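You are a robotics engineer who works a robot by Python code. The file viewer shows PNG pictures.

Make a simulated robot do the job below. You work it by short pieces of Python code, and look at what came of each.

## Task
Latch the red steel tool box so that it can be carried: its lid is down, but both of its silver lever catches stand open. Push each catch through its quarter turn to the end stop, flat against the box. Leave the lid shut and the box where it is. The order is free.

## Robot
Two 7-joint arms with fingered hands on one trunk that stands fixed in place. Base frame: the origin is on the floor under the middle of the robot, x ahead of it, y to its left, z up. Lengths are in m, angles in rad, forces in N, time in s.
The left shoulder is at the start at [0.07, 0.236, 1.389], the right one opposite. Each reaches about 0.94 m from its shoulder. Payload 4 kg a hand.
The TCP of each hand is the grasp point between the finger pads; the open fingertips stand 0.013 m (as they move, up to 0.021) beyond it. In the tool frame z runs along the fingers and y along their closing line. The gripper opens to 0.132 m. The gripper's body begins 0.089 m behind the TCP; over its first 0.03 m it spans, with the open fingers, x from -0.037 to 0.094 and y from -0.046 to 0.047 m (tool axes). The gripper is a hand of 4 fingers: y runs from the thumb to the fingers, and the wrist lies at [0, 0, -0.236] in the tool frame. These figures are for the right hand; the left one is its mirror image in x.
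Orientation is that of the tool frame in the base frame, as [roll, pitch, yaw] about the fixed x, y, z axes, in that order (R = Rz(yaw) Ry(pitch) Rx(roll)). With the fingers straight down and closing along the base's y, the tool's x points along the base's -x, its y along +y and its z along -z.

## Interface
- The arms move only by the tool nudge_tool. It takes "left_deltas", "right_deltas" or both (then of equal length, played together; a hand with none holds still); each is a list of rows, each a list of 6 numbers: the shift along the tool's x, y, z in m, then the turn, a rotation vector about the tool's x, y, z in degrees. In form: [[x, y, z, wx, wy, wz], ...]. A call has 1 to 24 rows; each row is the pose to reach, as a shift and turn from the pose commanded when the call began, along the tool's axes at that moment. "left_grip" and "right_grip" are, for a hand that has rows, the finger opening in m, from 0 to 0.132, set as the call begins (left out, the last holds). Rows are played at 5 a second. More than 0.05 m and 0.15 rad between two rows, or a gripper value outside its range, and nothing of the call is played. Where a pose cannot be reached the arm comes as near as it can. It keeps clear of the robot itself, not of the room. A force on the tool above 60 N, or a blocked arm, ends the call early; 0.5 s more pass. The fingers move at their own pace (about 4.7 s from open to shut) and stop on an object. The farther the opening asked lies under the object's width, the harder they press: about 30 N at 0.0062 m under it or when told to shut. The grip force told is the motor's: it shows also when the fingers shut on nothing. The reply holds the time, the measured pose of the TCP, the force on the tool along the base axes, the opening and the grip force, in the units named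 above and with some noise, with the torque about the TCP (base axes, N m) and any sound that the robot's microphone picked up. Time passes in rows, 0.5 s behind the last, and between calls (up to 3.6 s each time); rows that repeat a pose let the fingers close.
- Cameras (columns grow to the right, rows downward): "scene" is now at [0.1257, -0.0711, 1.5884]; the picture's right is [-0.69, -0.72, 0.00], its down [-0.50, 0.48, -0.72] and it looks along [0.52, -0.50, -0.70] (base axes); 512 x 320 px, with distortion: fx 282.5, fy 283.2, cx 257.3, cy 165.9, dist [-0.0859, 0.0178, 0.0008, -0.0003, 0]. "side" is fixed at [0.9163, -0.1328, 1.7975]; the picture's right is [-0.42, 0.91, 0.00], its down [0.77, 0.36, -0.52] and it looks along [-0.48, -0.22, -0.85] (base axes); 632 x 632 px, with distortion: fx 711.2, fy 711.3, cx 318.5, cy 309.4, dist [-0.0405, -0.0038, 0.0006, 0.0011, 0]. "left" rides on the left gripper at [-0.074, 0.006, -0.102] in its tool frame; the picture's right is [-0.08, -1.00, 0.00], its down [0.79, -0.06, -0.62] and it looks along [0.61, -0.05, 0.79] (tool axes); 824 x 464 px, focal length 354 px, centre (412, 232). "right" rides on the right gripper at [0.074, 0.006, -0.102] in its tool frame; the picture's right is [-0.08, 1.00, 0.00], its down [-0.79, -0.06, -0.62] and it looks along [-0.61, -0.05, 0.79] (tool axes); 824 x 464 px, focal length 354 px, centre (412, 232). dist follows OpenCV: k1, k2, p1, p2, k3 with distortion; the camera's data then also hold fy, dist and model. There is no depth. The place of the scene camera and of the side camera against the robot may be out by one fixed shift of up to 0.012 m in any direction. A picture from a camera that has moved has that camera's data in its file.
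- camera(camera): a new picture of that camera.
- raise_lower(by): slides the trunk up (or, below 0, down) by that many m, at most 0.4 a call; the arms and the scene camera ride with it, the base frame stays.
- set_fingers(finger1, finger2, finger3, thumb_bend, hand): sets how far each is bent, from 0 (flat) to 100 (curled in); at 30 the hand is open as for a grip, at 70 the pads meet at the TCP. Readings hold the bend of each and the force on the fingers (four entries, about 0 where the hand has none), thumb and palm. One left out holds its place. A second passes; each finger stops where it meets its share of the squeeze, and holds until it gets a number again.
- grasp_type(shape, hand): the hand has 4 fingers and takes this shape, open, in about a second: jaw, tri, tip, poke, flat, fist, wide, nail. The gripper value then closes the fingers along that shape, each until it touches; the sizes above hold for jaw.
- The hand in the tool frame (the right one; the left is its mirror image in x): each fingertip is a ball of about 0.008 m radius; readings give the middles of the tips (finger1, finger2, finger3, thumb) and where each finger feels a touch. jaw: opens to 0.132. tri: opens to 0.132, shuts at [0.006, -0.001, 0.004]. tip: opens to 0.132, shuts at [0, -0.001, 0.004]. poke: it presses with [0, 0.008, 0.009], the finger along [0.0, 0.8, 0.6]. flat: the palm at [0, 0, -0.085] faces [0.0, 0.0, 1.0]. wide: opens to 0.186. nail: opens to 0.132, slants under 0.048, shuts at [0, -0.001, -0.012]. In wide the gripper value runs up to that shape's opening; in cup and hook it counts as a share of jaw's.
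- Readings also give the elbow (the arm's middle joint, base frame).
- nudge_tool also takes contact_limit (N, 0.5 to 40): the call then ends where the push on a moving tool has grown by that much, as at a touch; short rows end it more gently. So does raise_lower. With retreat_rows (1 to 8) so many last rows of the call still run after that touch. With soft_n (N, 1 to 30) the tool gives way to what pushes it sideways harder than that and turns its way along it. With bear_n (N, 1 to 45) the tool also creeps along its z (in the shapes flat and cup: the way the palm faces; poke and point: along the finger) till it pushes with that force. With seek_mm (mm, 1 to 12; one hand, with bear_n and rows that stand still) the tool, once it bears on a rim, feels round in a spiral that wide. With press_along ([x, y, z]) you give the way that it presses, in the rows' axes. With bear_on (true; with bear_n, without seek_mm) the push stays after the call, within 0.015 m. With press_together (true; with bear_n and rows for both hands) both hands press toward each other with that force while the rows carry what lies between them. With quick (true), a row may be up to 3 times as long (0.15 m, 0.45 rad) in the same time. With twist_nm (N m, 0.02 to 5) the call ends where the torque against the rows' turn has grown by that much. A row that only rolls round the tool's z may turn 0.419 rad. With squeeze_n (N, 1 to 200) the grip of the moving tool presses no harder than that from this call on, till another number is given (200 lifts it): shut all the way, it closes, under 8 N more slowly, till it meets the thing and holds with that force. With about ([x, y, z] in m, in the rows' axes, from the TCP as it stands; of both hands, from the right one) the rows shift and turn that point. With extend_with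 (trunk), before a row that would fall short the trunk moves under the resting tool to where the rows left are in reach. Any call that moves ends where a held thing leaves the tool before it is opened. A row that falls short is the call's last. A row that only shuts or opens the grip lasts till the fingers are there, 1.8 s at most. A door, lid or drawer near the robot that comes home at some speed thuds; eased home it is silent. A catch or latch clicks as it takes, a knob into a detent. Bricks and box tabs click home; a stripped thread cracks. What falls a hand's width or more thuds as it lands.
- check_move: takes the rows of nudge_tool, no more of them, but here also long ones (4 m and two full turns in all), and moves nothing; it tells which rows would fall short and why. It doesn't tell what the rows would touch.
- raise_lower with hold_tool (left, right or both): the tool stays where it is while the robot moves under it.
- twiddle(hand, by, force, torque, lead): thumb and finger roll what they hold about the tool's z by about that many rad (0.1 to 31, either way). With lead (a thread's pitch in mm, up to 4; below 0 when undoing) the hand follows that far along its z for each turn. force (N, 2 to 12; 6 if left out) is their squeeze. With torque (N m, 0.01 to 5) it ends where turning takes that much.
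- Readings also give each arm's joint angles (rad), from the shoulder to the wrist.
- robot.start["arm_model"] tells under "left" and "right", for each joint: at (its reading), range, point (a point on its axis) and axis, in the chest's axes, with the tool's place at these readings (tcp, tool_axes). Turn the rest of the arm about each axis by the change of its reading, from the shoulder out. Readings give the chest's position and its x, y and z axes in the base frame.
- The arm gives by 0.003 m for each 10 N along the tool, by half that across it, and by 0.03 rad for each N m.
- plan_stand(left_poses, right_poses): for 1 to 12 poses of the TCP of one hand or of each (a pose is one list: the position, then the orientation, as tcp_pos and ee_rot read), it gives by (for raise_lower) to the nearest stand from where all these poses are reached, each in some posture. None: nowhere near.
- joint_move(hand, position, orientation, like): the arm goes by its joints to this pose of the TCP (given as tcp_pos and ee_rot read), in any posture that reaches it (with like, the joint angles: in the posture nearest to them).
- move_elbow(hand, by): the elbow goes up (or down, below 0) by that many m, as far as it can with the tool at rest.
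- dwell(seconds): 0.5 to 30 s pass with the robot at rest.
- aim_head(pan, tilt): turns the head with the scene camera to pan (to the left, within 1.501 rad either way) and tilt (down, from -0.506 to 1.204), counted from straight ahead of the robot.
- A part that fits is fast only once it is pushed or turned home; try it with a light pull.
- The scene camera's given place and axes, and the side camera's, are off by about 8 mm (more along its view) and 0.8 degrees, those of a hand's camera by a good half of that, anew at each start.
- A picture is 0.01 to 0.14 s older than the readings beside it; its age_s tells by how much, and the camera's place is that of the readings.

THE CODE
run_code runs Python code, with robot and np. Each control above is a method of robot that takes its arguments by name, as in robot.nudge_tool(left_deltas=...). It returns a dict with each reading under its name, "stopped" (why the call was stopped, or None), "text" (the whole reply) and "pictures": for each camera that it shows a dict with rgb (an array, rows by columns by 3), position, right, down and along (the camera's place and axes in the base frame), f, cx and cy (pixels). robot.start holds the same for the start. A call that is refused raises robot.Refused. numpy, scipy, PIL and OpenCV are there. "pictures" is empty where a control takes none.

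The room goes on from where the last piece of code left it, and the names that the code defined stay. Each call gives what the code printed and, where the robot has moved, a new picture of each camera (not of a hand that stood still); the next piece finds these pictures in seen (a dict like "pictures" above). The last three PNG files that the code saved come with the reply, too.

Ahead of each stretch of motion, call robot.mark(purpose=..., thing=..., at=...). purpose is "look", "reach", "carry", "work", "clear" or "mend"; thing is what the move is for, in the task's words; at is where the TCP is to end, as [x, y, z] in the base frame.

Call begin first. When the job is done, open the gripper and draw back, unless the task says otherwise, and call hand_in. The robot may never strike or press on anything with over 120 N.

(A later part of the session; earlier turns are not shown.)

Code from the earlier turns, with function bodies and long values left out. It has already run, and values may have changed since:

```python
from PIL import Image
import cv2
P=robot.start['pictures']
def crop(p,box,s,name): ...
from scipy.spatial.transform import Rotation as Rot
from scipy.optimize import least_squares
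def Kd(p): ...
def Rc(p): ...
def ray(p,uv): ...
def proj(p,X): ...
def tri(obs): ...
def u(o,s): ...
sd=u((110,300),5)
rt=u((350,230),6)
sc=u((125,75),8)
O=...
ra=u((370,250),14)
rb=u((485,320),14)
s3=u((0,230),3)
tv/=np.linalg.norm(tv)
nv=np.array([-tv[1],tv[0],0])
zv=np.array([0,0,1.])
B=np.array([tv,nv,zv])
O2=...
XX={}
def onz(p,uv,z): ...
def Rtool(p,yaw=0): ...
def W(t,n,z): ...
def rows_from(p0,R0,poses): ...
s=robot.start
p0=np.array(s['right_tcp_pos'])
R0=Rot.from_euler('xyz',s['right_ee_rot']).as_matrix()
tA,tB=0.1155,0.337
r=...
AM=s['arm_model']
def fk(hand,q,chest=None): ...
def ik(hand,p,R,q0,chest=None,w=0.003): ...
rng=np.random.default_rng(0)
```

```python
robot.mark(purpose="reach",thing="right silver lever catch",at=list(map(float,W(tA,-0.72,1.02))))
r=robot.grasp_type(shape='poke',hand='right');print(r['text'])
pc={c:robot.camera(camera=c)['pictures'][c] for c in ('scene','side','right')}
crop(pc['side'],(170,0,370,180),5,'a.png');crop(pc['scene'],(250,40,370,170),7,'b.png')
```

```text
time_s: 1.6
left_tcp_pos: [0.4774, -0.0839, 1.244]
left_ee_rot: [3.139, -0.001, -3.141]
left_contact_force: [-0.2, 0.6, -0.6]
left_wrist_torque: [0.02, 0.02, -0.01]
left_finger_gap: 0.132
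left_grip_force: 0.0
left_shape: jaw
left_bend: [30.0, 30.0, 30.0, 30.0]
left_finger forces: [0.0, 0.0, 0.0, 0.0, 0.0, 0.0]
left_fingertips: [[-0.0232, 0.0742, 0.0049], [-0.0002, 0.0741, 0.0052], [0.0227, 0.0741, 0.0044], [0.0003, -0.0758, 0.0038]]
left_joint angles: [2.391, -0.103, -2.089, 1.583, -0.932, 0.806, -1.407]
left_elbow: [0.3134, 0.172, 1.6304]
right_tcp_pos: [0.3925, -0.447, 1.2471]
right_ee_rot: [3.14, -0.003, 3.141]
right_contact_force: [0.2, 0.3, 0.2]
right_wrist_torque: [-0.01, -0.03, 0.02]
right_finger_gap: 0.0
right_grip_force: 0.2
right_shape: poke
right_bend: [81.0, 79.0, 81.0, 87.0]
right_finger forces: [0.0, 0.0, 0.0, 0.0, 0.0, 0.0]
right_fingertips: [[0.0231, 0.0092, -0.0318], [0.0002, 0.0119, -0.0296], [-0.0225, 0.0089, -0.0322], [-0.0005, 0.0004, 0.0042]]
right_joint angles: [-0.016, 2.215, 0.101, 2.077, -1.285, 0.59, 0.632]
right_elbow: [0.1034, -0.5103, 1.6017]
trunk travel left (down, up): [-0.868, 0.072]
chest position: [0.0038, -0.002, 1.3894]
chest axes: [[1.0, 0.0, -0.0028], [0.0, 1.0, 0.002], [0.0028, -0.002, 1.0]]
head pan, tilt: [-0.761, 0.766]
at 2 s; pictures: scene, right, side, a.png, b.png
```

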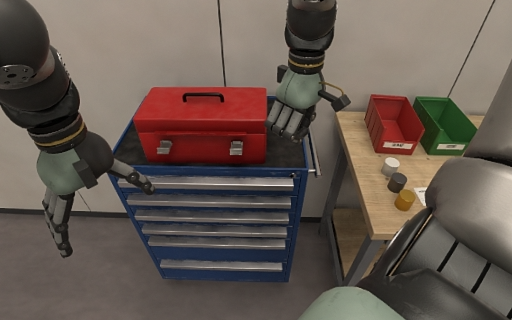

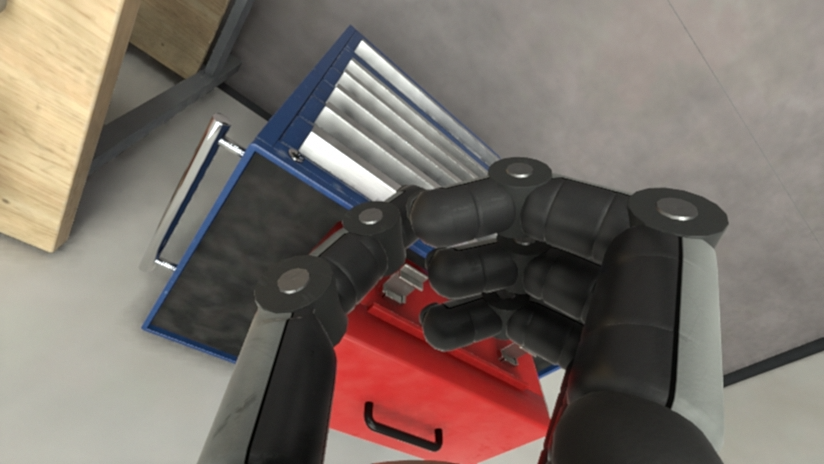

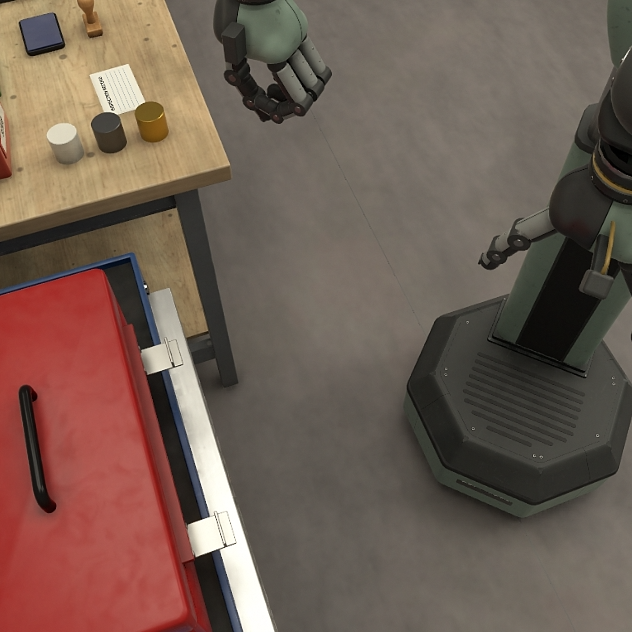

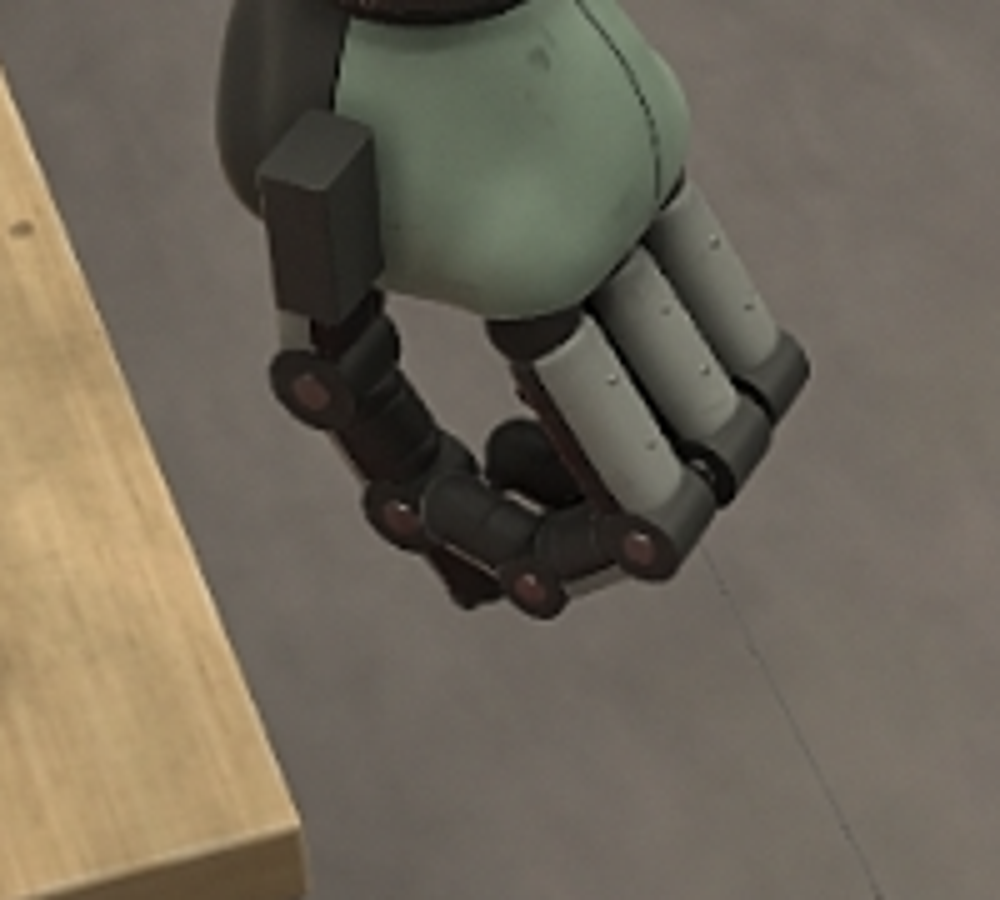

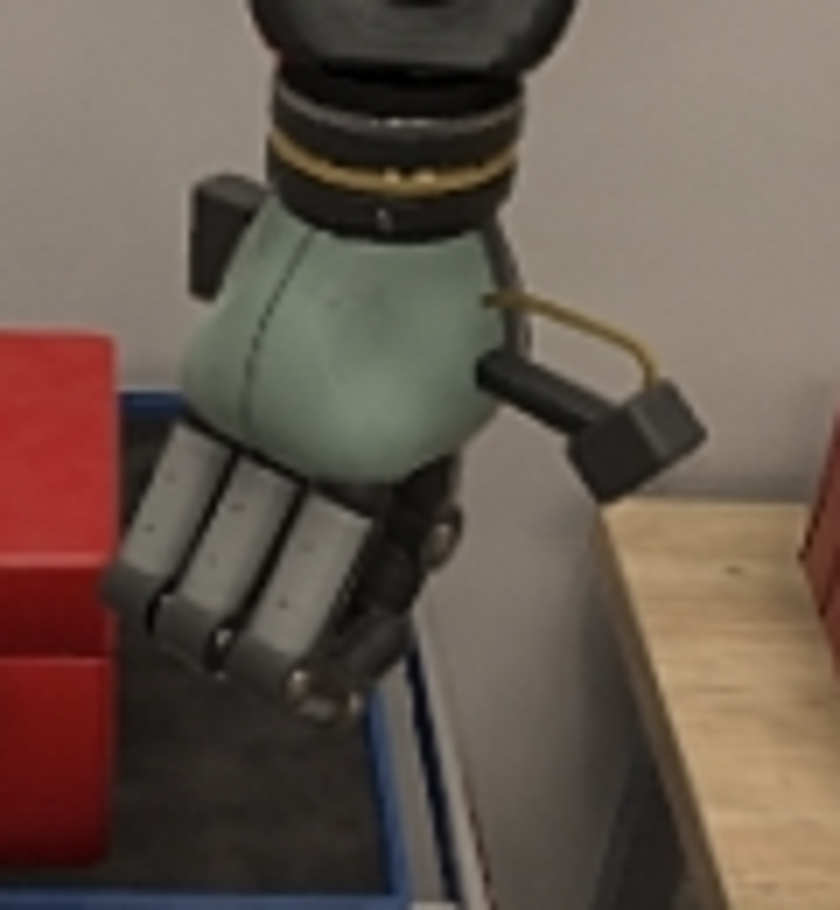

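```python
def Rth(p,yaw): return Rtool(p,yaw)@np.diag([-1,-1,1.])
tip=np.array([-0.0003,0.0004,0.0042])
q0=np.array(r['right_joint angles'])
for pit,yaw in ((25,15),(25,20),(30,15)):
    R=Rth(pit,yaw)
    q=np.array([0.4,1.0,-0.8,1.9,0.1,-0.9,1.3])
    print(pit,yaw)
    for w in [(tA,-0.725,1.015),(tA,-0.77,1.015),(tA,-0.79,1.087),(tA,-0.735,1.08),(tB,-0.725,1.015),(tB,-0.77,1.015),(tB,-0.79,1.087),(tB,-0.7,1.1)]:
        q,e=ik('right',W(*w)-R@tip,R,q); pts=fk('right',q)[2]
        L=np.array([0.4775,-0.16,1.24])
        seg=np.vstack([np.linspace(pts[3],pts[4],20),np.linspace(pts[4],pts[5],5),np.linspace(pts[5],W(*w),20)])
        print('  ',q.round(2),round(e,4),pts[3],pts[4],pts[5],np.linalg.norm(seg-L,axis=1).min().round(3))
R=Rth(25,18)
qA,e=ik('right',W(tA,-0.725,1.015)-R@tip,R,np.array([0.4,1.0,-0.8,1.9,0.1,-0.9,1.3]));print(qA,e)
for a in np.linspace(0,1,11):
    p,Rr,pts=fk('right',q0+(qA-q0)*a); print(p,B@p,B@Rr[:,2],pts[3])
# bench corner
print(tri([(P['side'],(230,167)),(P['scene'],(372,234))]))
```

```text
25 15
   [ 0.34  1.05 -1.05  1.93  0.86 -1.09  0.91] 0.0002 [ 0.1493 -0.5226  1.2095] [ 0.3337 -0.3441  1.0929] [ 0.4054 -0.3221  1.1163] 0.216
   [ 0.31  1.06 -0.9   1.84  0.55 -1.03  1.11] 0.0001 [ 0.1473 -0.5256  1.2135] [ 0.3643 -0.3811  1.1062] [ 0.4371 -0.3537  1.1162] 0.233
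   [ 0.26  1.11 -0.62  1.94  0.2  -1.1   1.26] 0.0001 [ 0.1387 -0.5382  1.2322] [ 0.3823 -0.4051  1.1835] [ 0.4513 -0.3678  1.1882] 0.216
   [ 0.33  1.15 -0.89  2.06  0.61 -1.2   1.04] 0.0002 [ 0.1425 -0.5418  1.241 ] [ 0.3451 -0.3633  1.16  ] [ 0.4125 -0.3291  1.1814] 0.19
   [ 0.79  0.52 -1.28  1.4   0.72 -1.21  0.95] 0.0001 [ 0.3003 -0.382   1.1731] [ 0.4948 -0.1958  1.0894] [ 0.562  -0.1655  1.1163] 0.148
   [ 0.77  0.51 -1.13  1.3   0.56 -1.1   1.  ] 0.0 [ 0.2992 -0.3794  1.1701] [ 0.5226 -0.224   1.0969] [ 0.5939 -0.1972  1.1163] 0.159
   [ 0.81  0.55 -1.01  1.4   0.46 -1.18  0.94] 0.0 [ 0.3052 -0.3941  1.1873] [ 0.5396 -0.2396  1.162 ] [ 0.608  -0.2114  1.1883] 0.127
   [ 0.97  0.62 -1.39  1.65  0.64 -1.46  1.05] 0.0001 [ 0.3204 -0.4127  1.2245] [ 0.4895 -0.1939  1.1696] [ 0.5444 -0.1477  1.2013] 0.068
25 20
   [ 0.26  1.11 -0.96  1.96  0.68 -1.    1.03] 0.0001 [ 0.1325 -0.5351  1.2238] [ 0.3247 -0.3676  1.1034] [ 0.3966 -0.3388  1.1163] 0.232
   [ 0.28  1.12 -0.87  1.85  0.44 -0.93  1.2 ] 0.0 [ 0.1368 -0.537   1.229 ] [ 0.3562 -0.4017  1.1151] [ 0.4283 -0.3706  1.1162] 0.249
   [ 0.29  1.22 -0.67  1.95  0.09 -1.    1.41] 0.0001 [ 0.1337 -0.5535  1.2633] [ 0.3759 -0.4255  1.1967] [ 0.4424 -0.3847  1.1882] 0.233
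   [ 0.27  1.23 -0.81  2.08  0.39 -1.1   1.23] 0.0001 [ 0.1277 -0.5545  1.2631] [ 0.3376 -0.388   1.1754] [ 0.4036 -0.3459  1.1813] 0.208
   [ 0.77  0.59 -1.25  1.47  0.59 -1.14  1.03] 0.0001 [ 0.2891 -0.4033  1.177 ] [ 0.4865 -0.2188  1.0967] [ 0.5532 -0.1823  1.1163] 0.145
   [ 0.76  0.58 -1.13  1.36  0.43 -1.04  1.08] 0.0 [ 0.2899 -0.4009  1.1759] [ 0.5149 -0.2471  1.1039] [ 0.585  -0.2141  1.1163] 0.164
   [ 0.78  0.61 -0.98  1.46  0.29 -1.12  1.04] 0.0 [ 0.2936 -0.4138  1.1907] [ 0.5315 -0.2638  1.1705] [ 0.5992 -0.2282  1.1882] 0.135
   [ 0.9   0.68 -1.29  1.71  0.49 -1.37  1.1 ] 0.0001 [ 0.3028 -0.4293  1.2176] [ 0.4802 -0.2142  1.1761] [ 0.5356 -0.1646  1.2013] 0.065
30 15
   [ 0.35  1.12 -0.97  1.98  0.46 -1.17  1.23] 0.0001 [ 0.1463 -0.5365  1.2324] [ 0.3461 -0.3664  1.1295] [ 0.4137 -0.3268  1.1349] 0.207
   [ 0.33  1.1  -0.81  1.87  0.21 -1.08  1.37] 0.0001 [ 0.1471 -0.5343  1.2285] [ 0.3777 -0.3976  1.1411] [ 0.4455 -0.3585  1.1348] 0.227
   [ 0.27  1.1  -0.47  1.93 -0.23 -1.13  1.53] 0.0001 [ 0.1421 -0.5372  1.2318] [ 0.3977 -0.4188  1.2212] [ 0.4596 -0.3727  1.2068] 0.216
   [ 0.25  1.16 -0.61  2.08 -0.06 -1.24  1.53] 0.0001 [ 0.1338 -0.5461  1.246 ] [ 0.3632 -0.3863  1.2101] [ 0.4208 -0.3338  1.1999] 0.187
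   [ 0.88  0.6  -1.28  1.47  0.17 -1.29  1.44] 0.0001 [ 0.309  -0.4069  1.2029] [ 0.5127 -0.2234  1.1374] [ 0.5704 -0.1703  1.135 ] 0.125
   [ 0.88  0.59 -1.2   1.35  0.1  -1.18  1.44] 0.0 [ 0.3121 -0.4033  1.2036] [ 0.5396 -0.249   1.1412] [ 0.6022 -0.202   1.1349] 0.145
   [ 0.89  0.61 -1.01  1.42 -0.05 -1.24  1.38] 0.0 [ 0.3141 -0.4115  1.2141] [ 0.5547 -0.2648  1.2072] [ 0.6164 -0.2162  1.2069] 0.134
   [ 0.88  0.63 -1.11  1.68 -0.   -1.48  1.44] 0.0 [ 0.3085 -0.4169  1.2119] [ 0.5042 -0.214   1.2147] [ 0.5528 -0.1525  1.2199] 0.06
[ 0.2863  1.089  -0.9934  1.9517  0.745  -1.0347  0.9837] 0.00012443181283557965
[ 0.3885 -0.4435  1.2505] [-0.0385 -0.5883  1.2505] [-0.0005 -0.0002 -1.    ] [ 0.1045 -0.5105  1.6003]
[ 0.4382 -0.4458  1.2148] [-0.005  -0.6251  1.2148] [ 0.1896 -0.0747 -0.979 ] [ 0.0988 -0.5342  1.566 ]
[ 0.4875 -0.4426  1.1875] [ 0.0322 -0.6576  1.1875] [ 0.3727 -0.1577 -0.9145] [ 0.0949 -0.5535  1.5289]
[ 0.5334 -0.4379  1.1686] [ 0.068  -0.6868  1.1686] [ 0.5274 -0.252  -0.8114] [ 0.0931 -0.568   1.4897]
[ 0.573  -0.4349  1.156 ] [ 0.0981 -0.7126  1.156 ] [ 0.6361 -0.358  -0.6836] [ 0.0935 -0.5775  1.4492]
[ 0.6037 -0.4355  1.146 ] [ 0.1194 -0.7347  1.146 ] [ 0.6878 -0.4728 -0.5509] [ 0.096 -0.582  1.408]
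[ 0.6237 -0.4394  1.1343] [ 0.1308 -0.7517  1.1343] [ 0.6804 -0.5898 -0.435 ] [ 0.1008 -0.5814  1.367 ]
[ 0.6323 -0.4445  1.117 ] [ 0.1333 -0.7613  1.117 ] [ 0.6205 -0.6991 -0.3554] [ 0.1076 -0.5757  1.3268]
[ 0.6292 -0.4472  1.0917] [ 0.1292 -0.7611  1.0917] [ 0.5218 -0.7886 -0.3253] [ 0.1163 -0.5651  1.2881]
[ 0.615  -0.4435  1.0577] [ 0.1218 -0.7484  1.0577] [ 0.4022 -0.8463 -0.3492] [ 0.1267 -0.5499  1.2515]
[ 0.5907 -0.4293  1.0164] [ 0.1145 -0.7212  1.0164] [ 0.2802 -0.8618 -0.4229] [ 0.1385 -0.5303  1.2177]
(array([ 0.2147, -0.6229,  0.8874]), [array([1.8033, 2.1851]), array([ 1.2106, -1.0819])])
at 2 s; pictures: none, as the robot has not moved
```

```python
R=Rth(25,20)
for w in [(tA-0.01,-0.69,1.03),(tA-0.015,-0.68,1.03)]:
    qA,e=ik('right',W(*w)-R@tip,R,np.array([0.3,1.1,-0.9,2.0,0.5,-1.0,1.2]));print(qA,e)
    for a in np.linspace(0,1,11):
        p,Rr,pts=fk('right',q0+(qA-q0)*a); print(B@p,B@(p+Rr@np.array([0,0.06,-0.04])),pts[4])
```

```text
[ 0.2338  1.1283 -1.022   2.0796  0.9146 -1.0418  0.8405] 0.00011041814354781769
[-0.0385 -0.5883  1.2505] [ 0.0039 -0.5458  1.2905] [ 0.3627 -0.4081  1.5521]
[-0.0019 -0.6206  1.2116] [ 0.0318 -0.5747  1.2559] [ 0.3605 -0.4419  1.5114]
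[ 0.0395 -0.647   1.1828] [ 0.0653 -0.5991  1.2301] [ 0.3569 -0.467   1.4657]
[ 0.0799 -0.6693  1.165 ] [ 0.0993 -0.6204  1.2143] [ 0.3524 -0.4829  1.4164]
[ 0.1138 -0.6887  1.1558] [ 0.1283 -0.6401  1.207 ] [ 0.347  -0.4889  1.3652]
[ 0.1369 -0.7057  1.151 ] [ 0.1482 -0.6586  1.2045] [ 0.341  -0.4852  1.3138]
[ 0.1475 -0.7194  1.1451] [ 0.1566 -0.6755  1.2016] [ 0.3341 -0.4721  1.264 ]
[ 0.1462 -0.7276  1.1326] [ 0.1533 -0.6889  1.1931] [ 0.3262 -0.4502  1.2171]
[ 0.1358 -0.7272  1.1099] [ 0.1404 -0.6959  1.1747] [ 0.317  -0.4206  1.1747]
[ 0.1203 -0.7145  1.0757] [ 0.1215 -0.6928  1.1444] [ 0.3063 -0.3846  1.1377]
[ 0.1044 -0.6862  1.0314] [ 0.1007 -0.676   1.1027] [ 0.2936 -0.3437  1.107 ]
[ 0.2059  1.1207 -1.0242  2.1047  0.9917 -1.0353  0.7703] 0.00013015660620454715
[-0.0385 -0.5883  1.2505] [ 0.0039 -0.5458  1.2905] [ 0.3627 -0.4081  1.5521]
[ 0.     -0.6192  1.2103] [ 0.033  -0.573   1.2548] [ 0.3605 -0.4414  1.5101]
[ 0.0436 -0.6438  1.1812] [ 0.0679 -0.5953  1.2286] [ 0.3568 -0.466   1.4631]
[ 0.0859 -0.6642  1.1639] [ 0.1032 -0.6145  1.2132] [ 0.3518 -0.481   1.4128]
[ 0.1209 -0.6819  1.1561] [ 0.1331 -0.6322  1.2068] [ 0.3457 -0.4862  1.3608]
[ 0.1442 -0.6978  1.153 ] [ 0.1532 -0.6494  1.2057] [ 0.3386 -0.4816  1.309 ]
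[ 0.1537 -0.7111  1.1485] [ 0.1608 -0.6657  1.2041] [ 0.3304 -0.4675  1.2589]
[ 0.1502 -0.7193  1.1368] [ 0.1559 -0.6791  1.1964] [ 0.321  -0.4447  1.2122]
[ 0.1369 -0.7189  1.1138] [ 0.1407 -0.6863  1.178 ] [ 0.3101 -0.4143  1.1702]
[ 0.1183 -0.7058  1.078 ] [ 0.1191 -0.6833  1.1465] [ 0.2974 -0.3776  1.1339]
[ 0.0994 -0.6762  1.0314] [ 0.0957 -0.666   1.1027] [ 0.2828 -0.3363  1.1043]
at 2 s; pictures: none, as the robot has not moved
```

```python
w=(tA-0.005,-0.693,1.025)
pA=W(*w)-R@tip
qA,e=ik('right',pA,R,np.array([0.3,1.1,-0.9,2.0,0.5,-1.0,1.2]))
robot.mark(purpose="reach",thing="right silver lever catch",at=list(map(float,pA)))
r=robot.joint_move(hand='right',position=list(map(float,pA)),orientation=list(map(float,Rot.from_matrix(R).as_euler('xyz'))),like=list(map(float,qA)))
def show(r):
    Rm=Rot.from_euler('xyz',r['right_ee_rot']).as_matrix();pm=np.array(r['right_tcp_pos'])
    print('t',r['time_s'],'stopped',r['stopped'],'tip(tnz)',B@(pm+Rm@np.array(r['right_fingertips'][3])),'F(tnz)',B@np.array(r['right_contact_force']),'roterr',np.degrees(Rot.from_matrix(Rm@R.T).as_rotvec()).round(1))
    print('  thumb',r['right_fingertips'][3],r['right_finger forces'],'q',r['right_joint angles'],'chest',r['chest position'])
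    for k in r:
        if k not in s: print('  ',k,r[k])
show(r);print(r['text'][:200])
```

```text
t 5.1 stopped None tip(tnz) [ 0.1108 -0.6954  1.0238] F(tnz) [1.3434 0.213  0.1   ] roterr [-0.1  0.1  0. ]
  thumb [-0.0005, 0.0004, 0.0042] [0.0, 0.0, 0.0, 0.0, 0.0, 0.1] q [0.267, 1.114, -1.059, 2.063, 0.932, -1.045, 0.831] chest [0.0039, -0.0018, 1.3891]
time_s: 5.1
left_tcp_pos: [0.4775, -0.084, 1.244]
left_ee_rot: [3.139, -0.001, -3.141]
left_contact_force: [-0.7, 0.5, 0.4]
left_wrist_torque: [-0.01, 0.0, -0.01]
left_finger_gap: 0.132
left_grip_forc
at 5 s; pictures: scene, right, side
```

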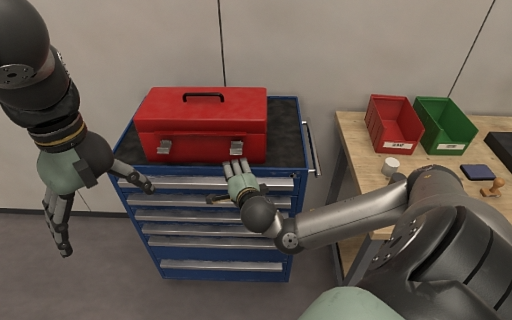

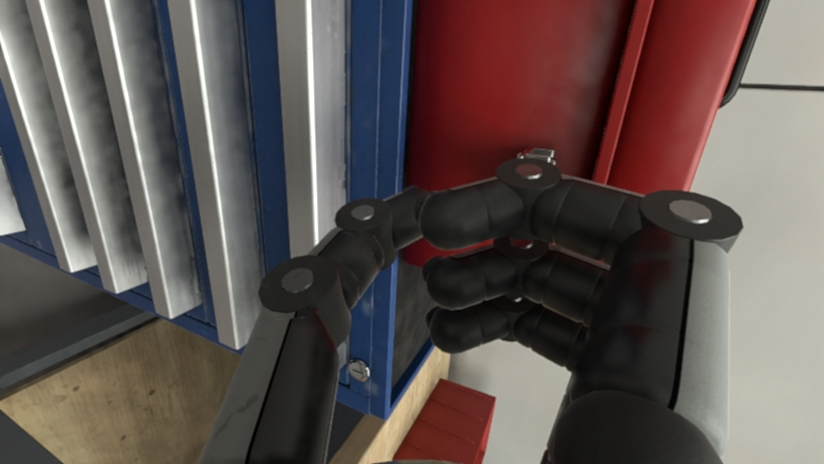

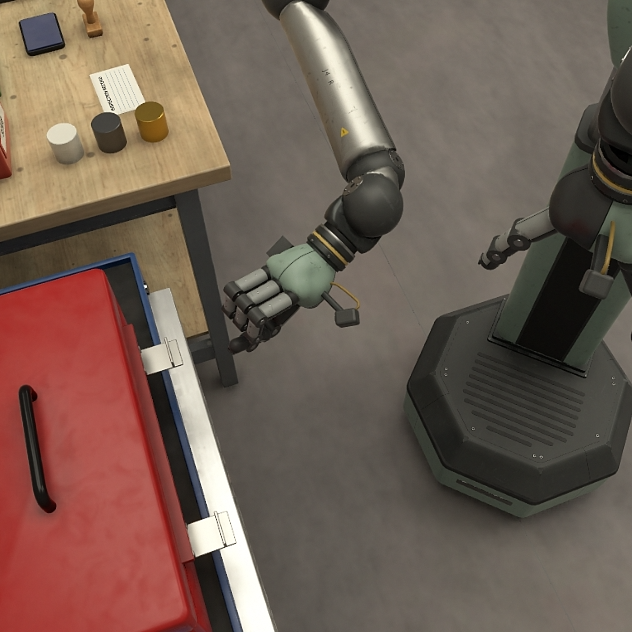

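```python
def tipw(r):
    Rm=Rot.from_euler('xyz',r['right_ee_rot']).as_matrix();return np.array(r['right_tcp_pos'])+Rm@np.array(r['right_fingertips'][3])
def over(p,box,sc_,name,pts):
    im=np.array(Image.fromarray(p['rgb']).crop(box).resize(((box[2]-box[0])*sc_,(box[3]-box[1])*sc_),Image.BICUBIC))
    for X in pts:
        uv=(proj(p,X)[0]-box[:2]+.5)*sc_-.5
        cv2.circle(im,(int(uv[0]),int(uv[1])),3,(0,255,0),-1)
    Image.fromarray(im).save(name)
S1=dict(seen)
pts=[tipw(r)]+[XX[k] for k in ('At1','At2','Ah1','Ah2','Aroot2','lip1','lip1in')]+[W(t,-0.8025,1.079) for t in (0.15,0.2)]+[W(t,-0.783,0.964) for t in (0.1,0.15,0.2)]
over(seen['side'],(120,270,300,390),7,'a.png',pts)
over(seen['right'],(340,60,660,260),4,'b.png',pts)
crop(seen['right'],(500,130,630,200),10,'c.png')
```

```text
at 5 s; pictures: a.png, b.png, c.png
```

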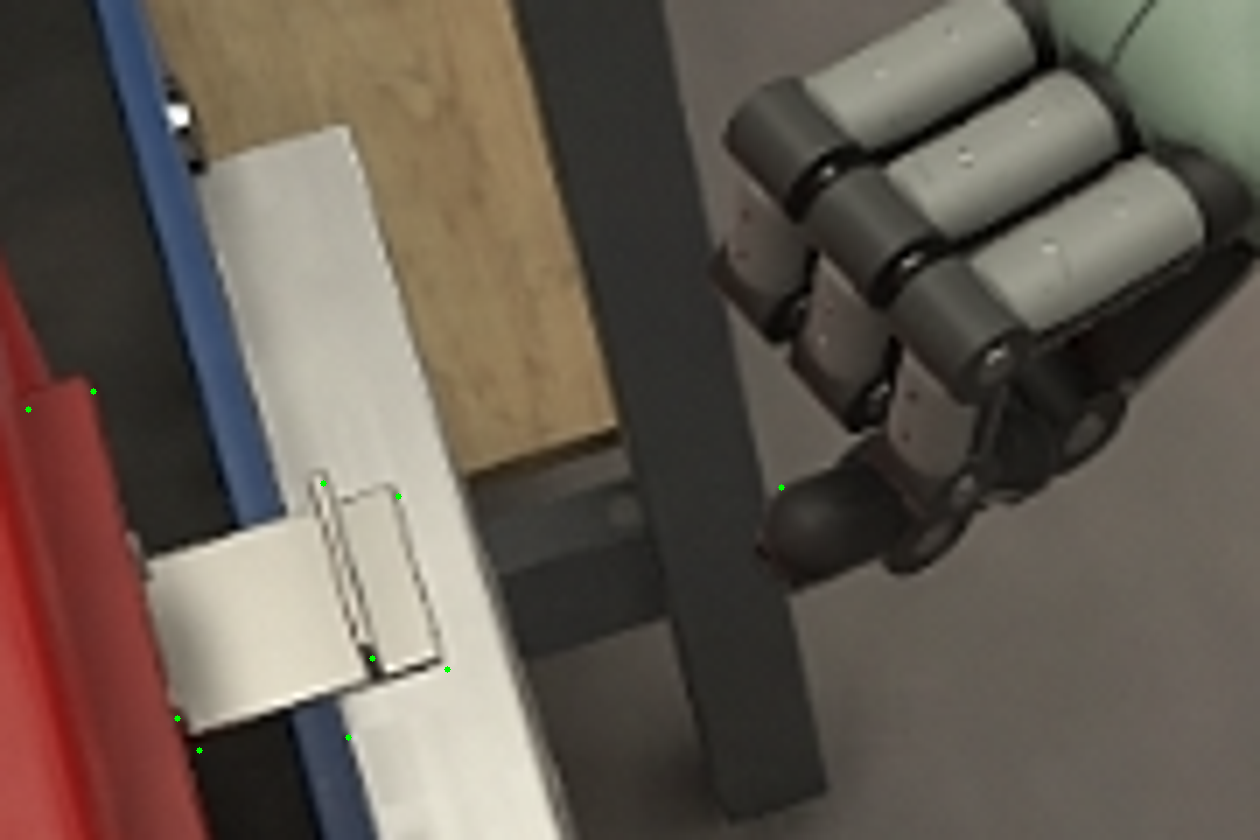

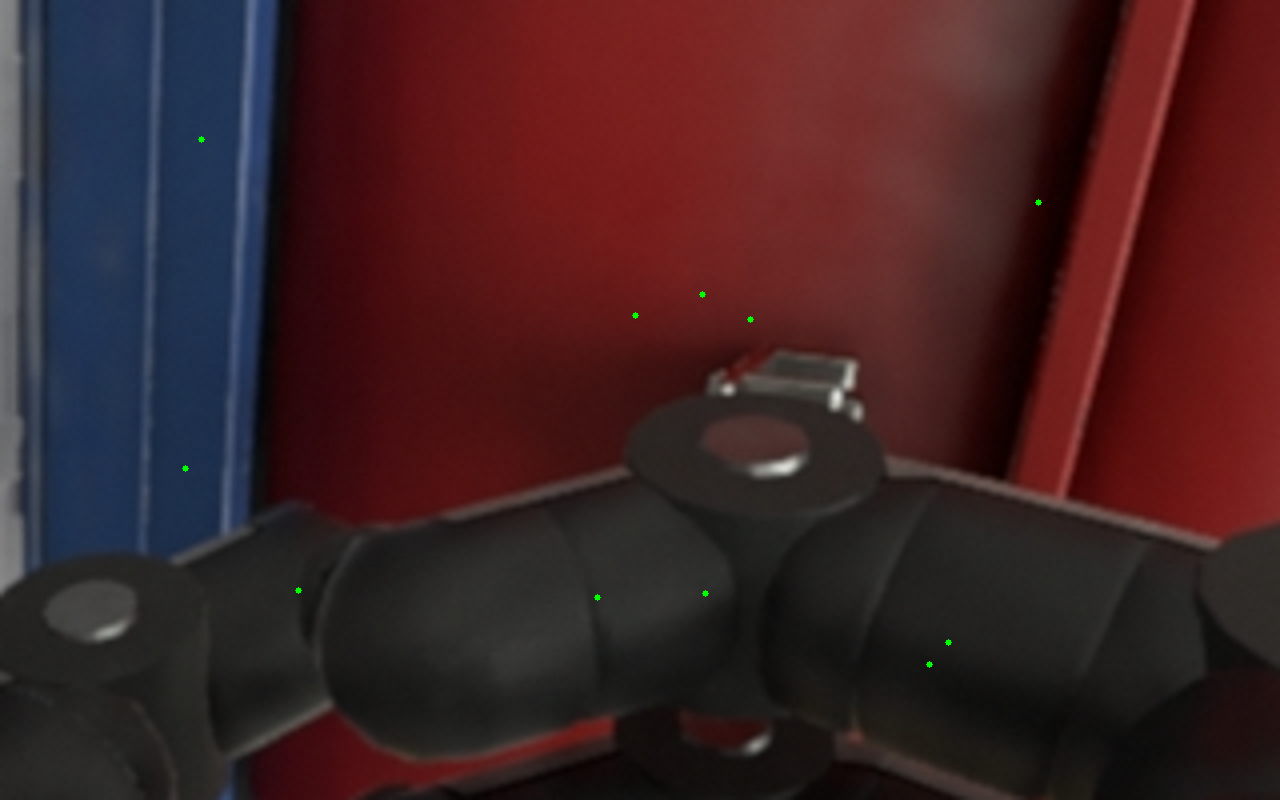

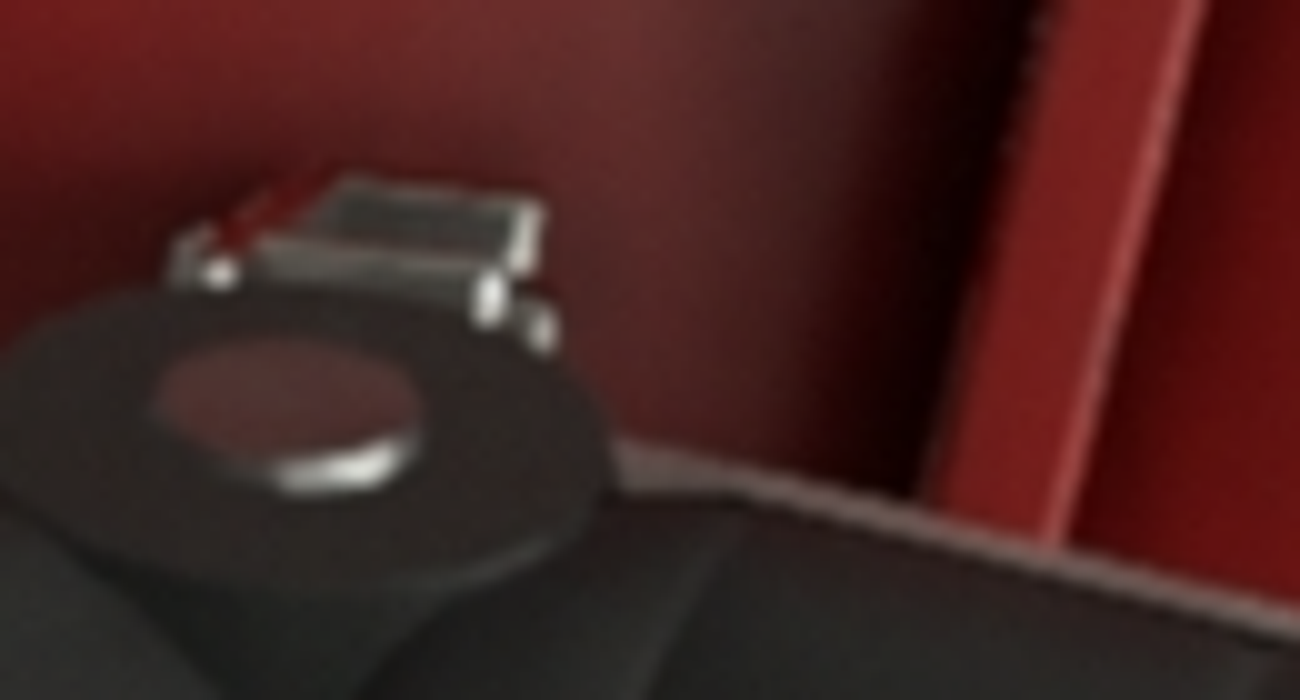

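```python
def tips(r,h):
    Rm=Rot.from_euler('xyz',r[h+'_ee_rot']).as_matrix();return [np.array(r[h+'_tcp_pos'])+Rm@np.array(x) for x in r[h+'_fingertips']]
r1=r
over(P['right'],(150,80,700,320),2,'a.png',tips(s,'right'))
over(S1['right'],(330,150,580,380),4,'b.png',tips(r,'right'))
over(P['side'],(180,60,360,170),5,'c1.png',tips(s,'right'))
over(P['side'],(460,220,540,290),5,'c2.png',tips(s,'left'))
over(P['scene'],(250,100,340,175),6,'c3.png',tips(s,'right'))
over(P['scene'],(40,165,170,265),6,'c4.png',tips(s,'left'))
im=Image.new('RGB',(1330,1150))
for n_,o in (('c1',(0,0)),('c2',(910,0)),('c3',(0,550)),('c4',(550,550))): im.paste(Image.open(n_+'.png'),o)
import os
for n_ in ('c1','c2','c3','c4'): os.remove(n_+'.png')
im.save('c.png')
```

```text
at 5 s; pictures: a.png, b.png, c.png
```

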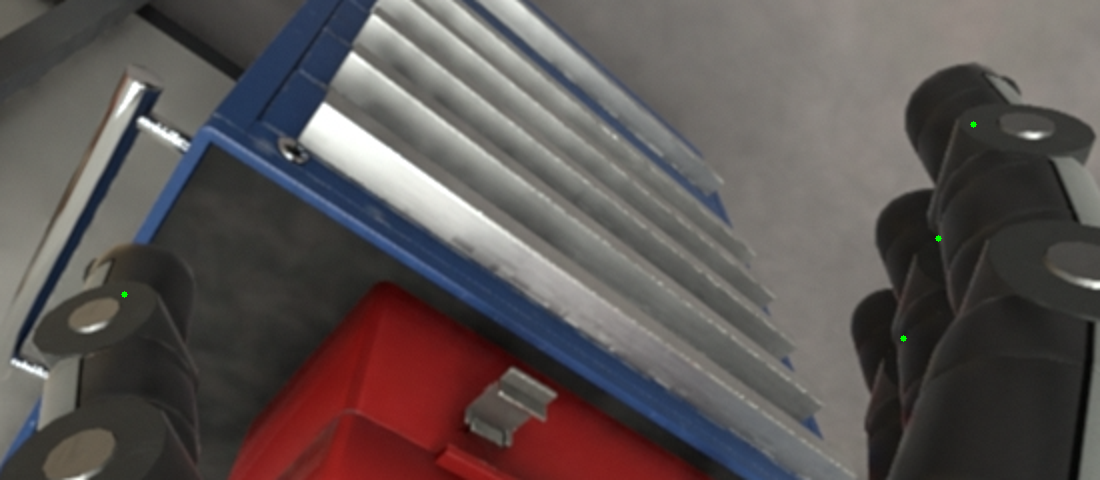

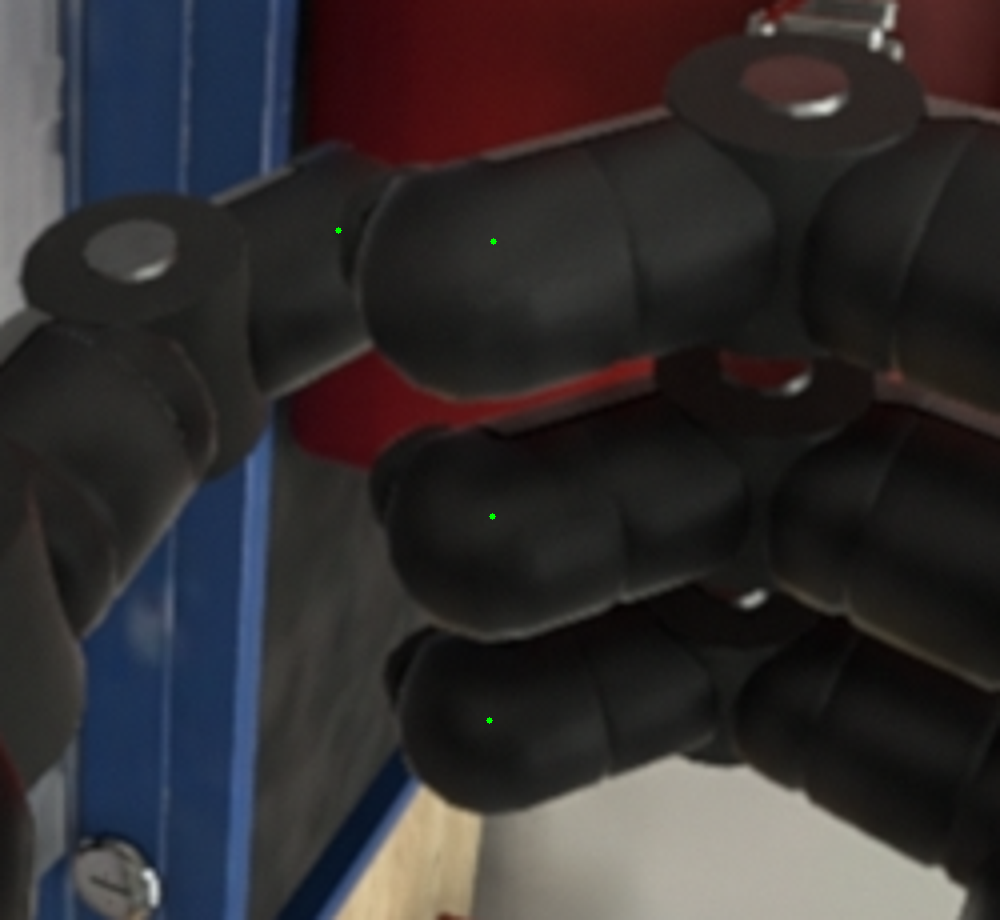

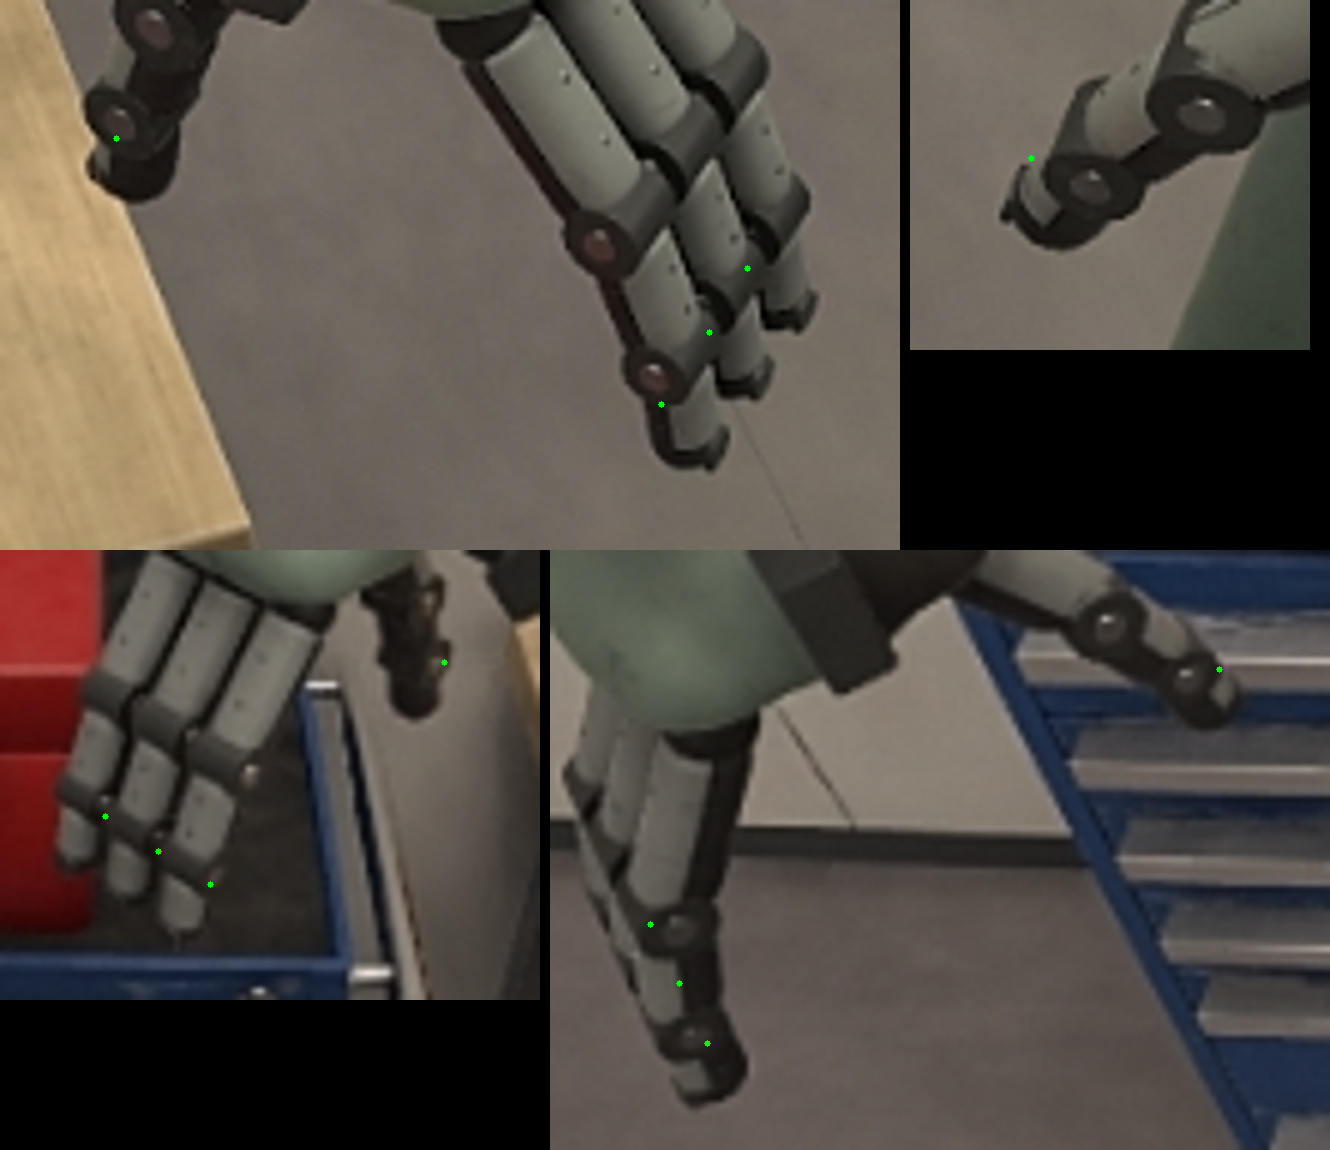

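```python
ha=u((150,80),2);hb=u((330,150),4);c1=u((180,60),5);c2=u((460,220),5);c3=u((250,100),6);c4=u((40,165),6);s7=u((120,270),7);hc=u((500,130),10)
TR=tips(s,'right');TL=tips(s,'left');T1=tips(r1,'right')
known=[('right',TR[0],ha(958,118),2.5),('right',TR[1],ha(922,236),2.5),('right',TR[2],ha(890,330),2.5),('right',TR[3],ha(143,290),2.5),
('r1',T1[0],hb(478,280),3),('r1',T1[1],hb(492,535),3),('r1',T1[2],hb(492,722),3),('r1',T1[3],hb(350,262),4),
('side',TR[0],c1(685,432),1),('side',TR[1],c1(732,362),1),('side',TR[2],c1(778,295),1),('side',TR[3],c1(138,165),1),('side',TL[3],c2(1058-910,205),1),('side',T1[3],s7(815,530),0.8),
('scene',TR[2],c3(183,908-550),0.8),('scene',TR[1],c3(128,875-550),0.8),('scene',TR[0],c3(78,845-550),0.8),('scene',TR[3],c3(414,693-550),0.8),('scene',TL[3],c4(1210-550,698-550),1),('scene',TL[2],c4(712-550,1068-550),1)]
OB={k:dict(v) for k,v in {**O,**O2}.items() if len(v)>1 and k not in('lidFR','cartFR','botR')}
OB['At2']['r1']=hc(185,240);OB['Ah2']['r1']=hc(492,270);OB['Aroot2']['r1']=hc(325,165)
OB['lock']=dict(right=ha(291,151),r1=hb(115,878),side=s7(180,120))
cams={'right':P['right'],'side':P['side'],'scene':P['scene'],'r1':S1['right']}
grp={'right':0,'r1':0,'side':1,'scene':2}
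def corr(p,d):
    q=dict(p);Rm=Rc(p);q['position']=p['position']+Rm@d[:3]
    R2=Rm@Rot.from_rotvec(d[3:]).as_matrix();q['right'],q['down'],q['along']=R2.T;return q
keys=list(OB)
X0=np.array([tri([(cams[c],uv) for c,uv in OB[k].items()])[0] for k in keys])
def res(x):
    D=x[:18].reshape(3,6);X=x[18:].reshape(-1,3)
    C={c:corr(cams[c],D[grp[c]]) for c in cams};o=[]
    for c,Xk,uv,sg in known:o+=list((proj(C[c],Xk)[0]-uv)/sg)
    for k,Xk in zip(keys,X):
        for c,uv in OB[k].items():o+=list((proj(C[c],Xk)[0]-uv)/(1.2 if c=='r1' else 0.6))
    o+=list(D[0,:3]/0.003)+list(D[0,3:]/0.006)+list(D[1:,:3].ravel()/0.009)+list(D[1:,3:].ravel()/0.01)
    return np.array(o)
sol=least_squares(res,np.r_[np.zeros(18),X0.ravel()],loss='soft_l1',x_scale=0.01)
D=sol.x[:18].reshape(3,6);print(D,np.sqrt((sol.fun**2).mean()));print(sol.fun[:40].round(1))
XX=dict(zip(keys,sol.x[18:].reshape(-1,3)))
for k in keys:print(k,B@XX[k])
```

```text
[[ 0.0007 -0.0023 -0.005  -0.0132 -0.008   0.0075]
 [-0.0063 -0.0096  0.0043 -0.0019  0.0021 -0.0022]
 [ 0.0067 -0.0061 -0.0135  0.0054  0.0026  0.0008]] 4.266851581767756
[ -0.    2.8   1.    0.8   0.8   1.3   0.    2.    0.6  -1.4  -0.4  -1.4  -0.3  -1.   -0.5  -1.4  17.2 -26.4   0.1   0.4 -18.5  28.4  -0.5   0.
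   0.7  -0.6  -2.1   0.4 -21.7 -12.6   0.5   1.5  21.4  14.4  -0.3   0.2  -0.2  -0.2  -0.   -0.8]
At1 [ 0.0918 -0.7606  1.0486]
At2 [ 0.1275 -0.7611  1.0482]
Ah1 [ 0.0921 -0.7719  1.0607]
Ah2 [ 0.1271 -0.7719  1.0614]
Bt1 [ 0.3124 -0.7612  1.0484]
Bt2 [ 0.3478 -0.7614  1.0486]
Bh1 [ 0.3122 -0.7725  1.0609]
Bh2 [ 0.3473 -0.7723  1.0618]
lip1 [ 0.079  -0.8024  1.0882]
lip2 [ 0.359  -0.8036  1.0891]
lip1in [ 0.0801 -0.8136  1.0916]
lip2in [ 0.3593 -0.8145  1.092 ]
Aroot1 [ 0.0925 -0.8054  1.0491]
Aroot2 [ 0.1278 -0.8046  1.0491]
Aear1 [ 0.0918 -0.8044  1.0602]
Aear2 [ 0.1262 -0.8051  1.0599]
Ablock1 [ 0.0961 -0.804   1.065 ]
Ablock2 [ 0.1225 -0.8083  1.0607]
Broot1 [ 0.3126 -0.8046  1.0489]
Broot2 [ 0.3479 -0.8048  1.0488]
lidFL [ 0.4167 -0.8192  1.1298]
cartFL [ 0.5467 -0.7848  0.9708]
botL [ 0.4167 -0.8177  0.9605]
lock [-0.071  -0.7839  0.9425]
at 5 s; pictures: none, as the robot has not moved
```

```python
for i,j in ((8,2),(10,0),(14,0),(16,2)):
    c,_,uv,sg=known[i];known[i]=(c,TR[j],uv,sg)
sol=least_squares(res,sol.x,loss='soft_l1',x_scale=0.01)
D=sol.x[:18].reshape(3,6);print(D,np.sqrt((sol.fun**2).mean()));print(sol.fun[:40].round(1))
XX=dict(zip(keys,sol.x[18:].reshape(-1,3)))
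for k in keys:print(k,B@XX[k])
pts=[tipw(r)]+[XX[k] for k in ('At1','At2','Ah1','Ah2','Aroot2','Aear2')]+[W(t,-0.8025,z) for t in (0.15,0.2) for z in (1.086,1.091)]+[W(t,-0.785,0.971) for t in (0.1,0.15,0.2)]
over(corr(S1['right'],D[0]),(340,60,660,260),4,'b.png',pts)
```

```text
[[ 0.0007 -0.0022 -0.0049 -0.0131 -0.008   0.0076]
 [-0.0056 -0.0102  0.006  -0.0027  0.0009 -0.0021]
 [ 0.006  -0.0048 -0.0129  0.0067  0.0034  0.0017]] 0.6931996622894632
[ 0.   2.7  1.   0.8  0.9  1.3 -0.   2.   0.6 -1.4 -0.4 -1.4 -0.3 -1.  -0.5 -1.4  0.3  0.6  0.3  0.  -1.2  0.5 -0.5 -0.5  1.3 -0.7 -2.   0.4 -0.2
  0.9  0.7  1.1  0.3  0.1 -0.2 -0.1 -0.2 -0.4 -0.1 -0.9]
At1 [ 0.0918 -0.7606  1.0486]
At2 [ 0.1275 -0.7611  1.0482]
Ah1 [ 0.0921 -0.7719  1.0607]
Ah2 [ 0.127  -0.7719  1.0614]
Bt1 [ 0.3121 -0.7611  1.0486]
Bt2 [ 0.3474 -0.7613  1.0488]
Bh1 [ 0.3119 -0.7724  1.0611]
Bh2 [ 0.3469 -0.7721  1.062 ]
lip1 [ 0.079  -0.8024  1.0882]
lip2 [ 0.3586 -0.8033  1.0892]
lip1in [ 0.08   -0.8136  1.0916]
lip2in [ 0.3588 -0.8143  1.0922]
Aroot1 [ 0.0924 -0.8054  1.0491]
Aroot2 [ 0.1278 -0.8046  1.0491]
Aear1 [ 0.0918 -0.8043  1.0602]
Aear2 [ 0.1261 -0.805   1.0599]
Ablock1 [ 0.096  -0.8039  1.065 ]
Ablock2 [ 0.1224 -0.8082  1.0607]
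Broot1 [ 0.3122 -0.8044  1.0491]
Broot2 [ 0.3475 -0.8046  1.0491]
lidFL [ 0.4162 -0.8189  1.1299]
cartFL [ 0.5458 -0.7845  0.9713]
botL [ 0.416  -0.8174  0.961 ]
lock [-0.071  -0.7841  0.9423]
at 5 s; pictures: b.png
```

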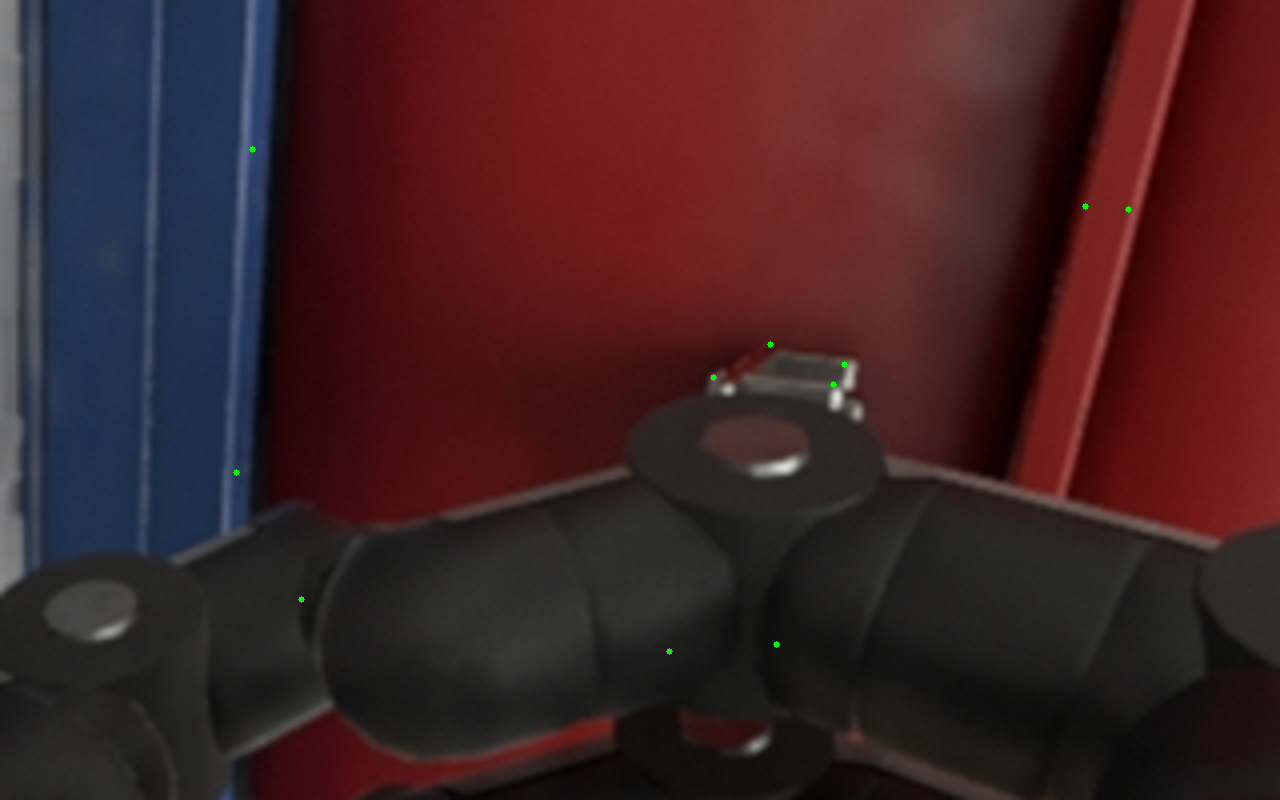

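```python
tA,tB=0.1097,0.3298
hn,hz=-0.807,1.060
def arc(t,th,rr=0.037,d=0.021):
    a=np.radians(th);return (t,hn+rr*np.cos(a)+d*np.sin(a),hz+rr*np.sin(a)-d*np.cos(a))
cur=B@tipw(r)
def go(ws,**kw):
    global cur,r
    rows=[list(map(float,np.r_[R.T@(B.T@(np.array(w)-cur)),0,0,0])) for w in ws]
    r=robot.nudge_tool(right_deltas=rows,**kw)
    cur=np.array(ws[-1],float) if r['stopped'] is None else B@tipw(r)
    show(r);print('  cmd',cur);return r
def at(w): return list(map(float,W(*w)-R@tip))
end=np.array([tA,-0.770,1.032])
robot.mark(purpose="reach",thing="right silver lever catch",at=at(end))
go([cur+(end-cur)*a for a in (0.15,0.42,0.7,0.9,1)])
```

```text
t 7.2 stopped None tip(tnz) [ 0.1098 -0.7682  1.0333] F(tnz) [1.0605 0.2128 0.3   ] roterr [-0.1  0.   0. ]
  thumb [-0.0005, 0.0004, 0.0042] [0.0, 0.0, 0.1, 0.0, 0.0, 0.0] q [0.278, 1.18, -0.857, 1.927, 0.415, -0.974, 1.23] chest [0.0041, -0.0021, 1.3891]
   right joints allow a turn about the tool's z of [3.142, -4.887]
  cmd [ 0.1097 -0.77    1.032 ]
at 7 s; pictures: scene, right, side
```

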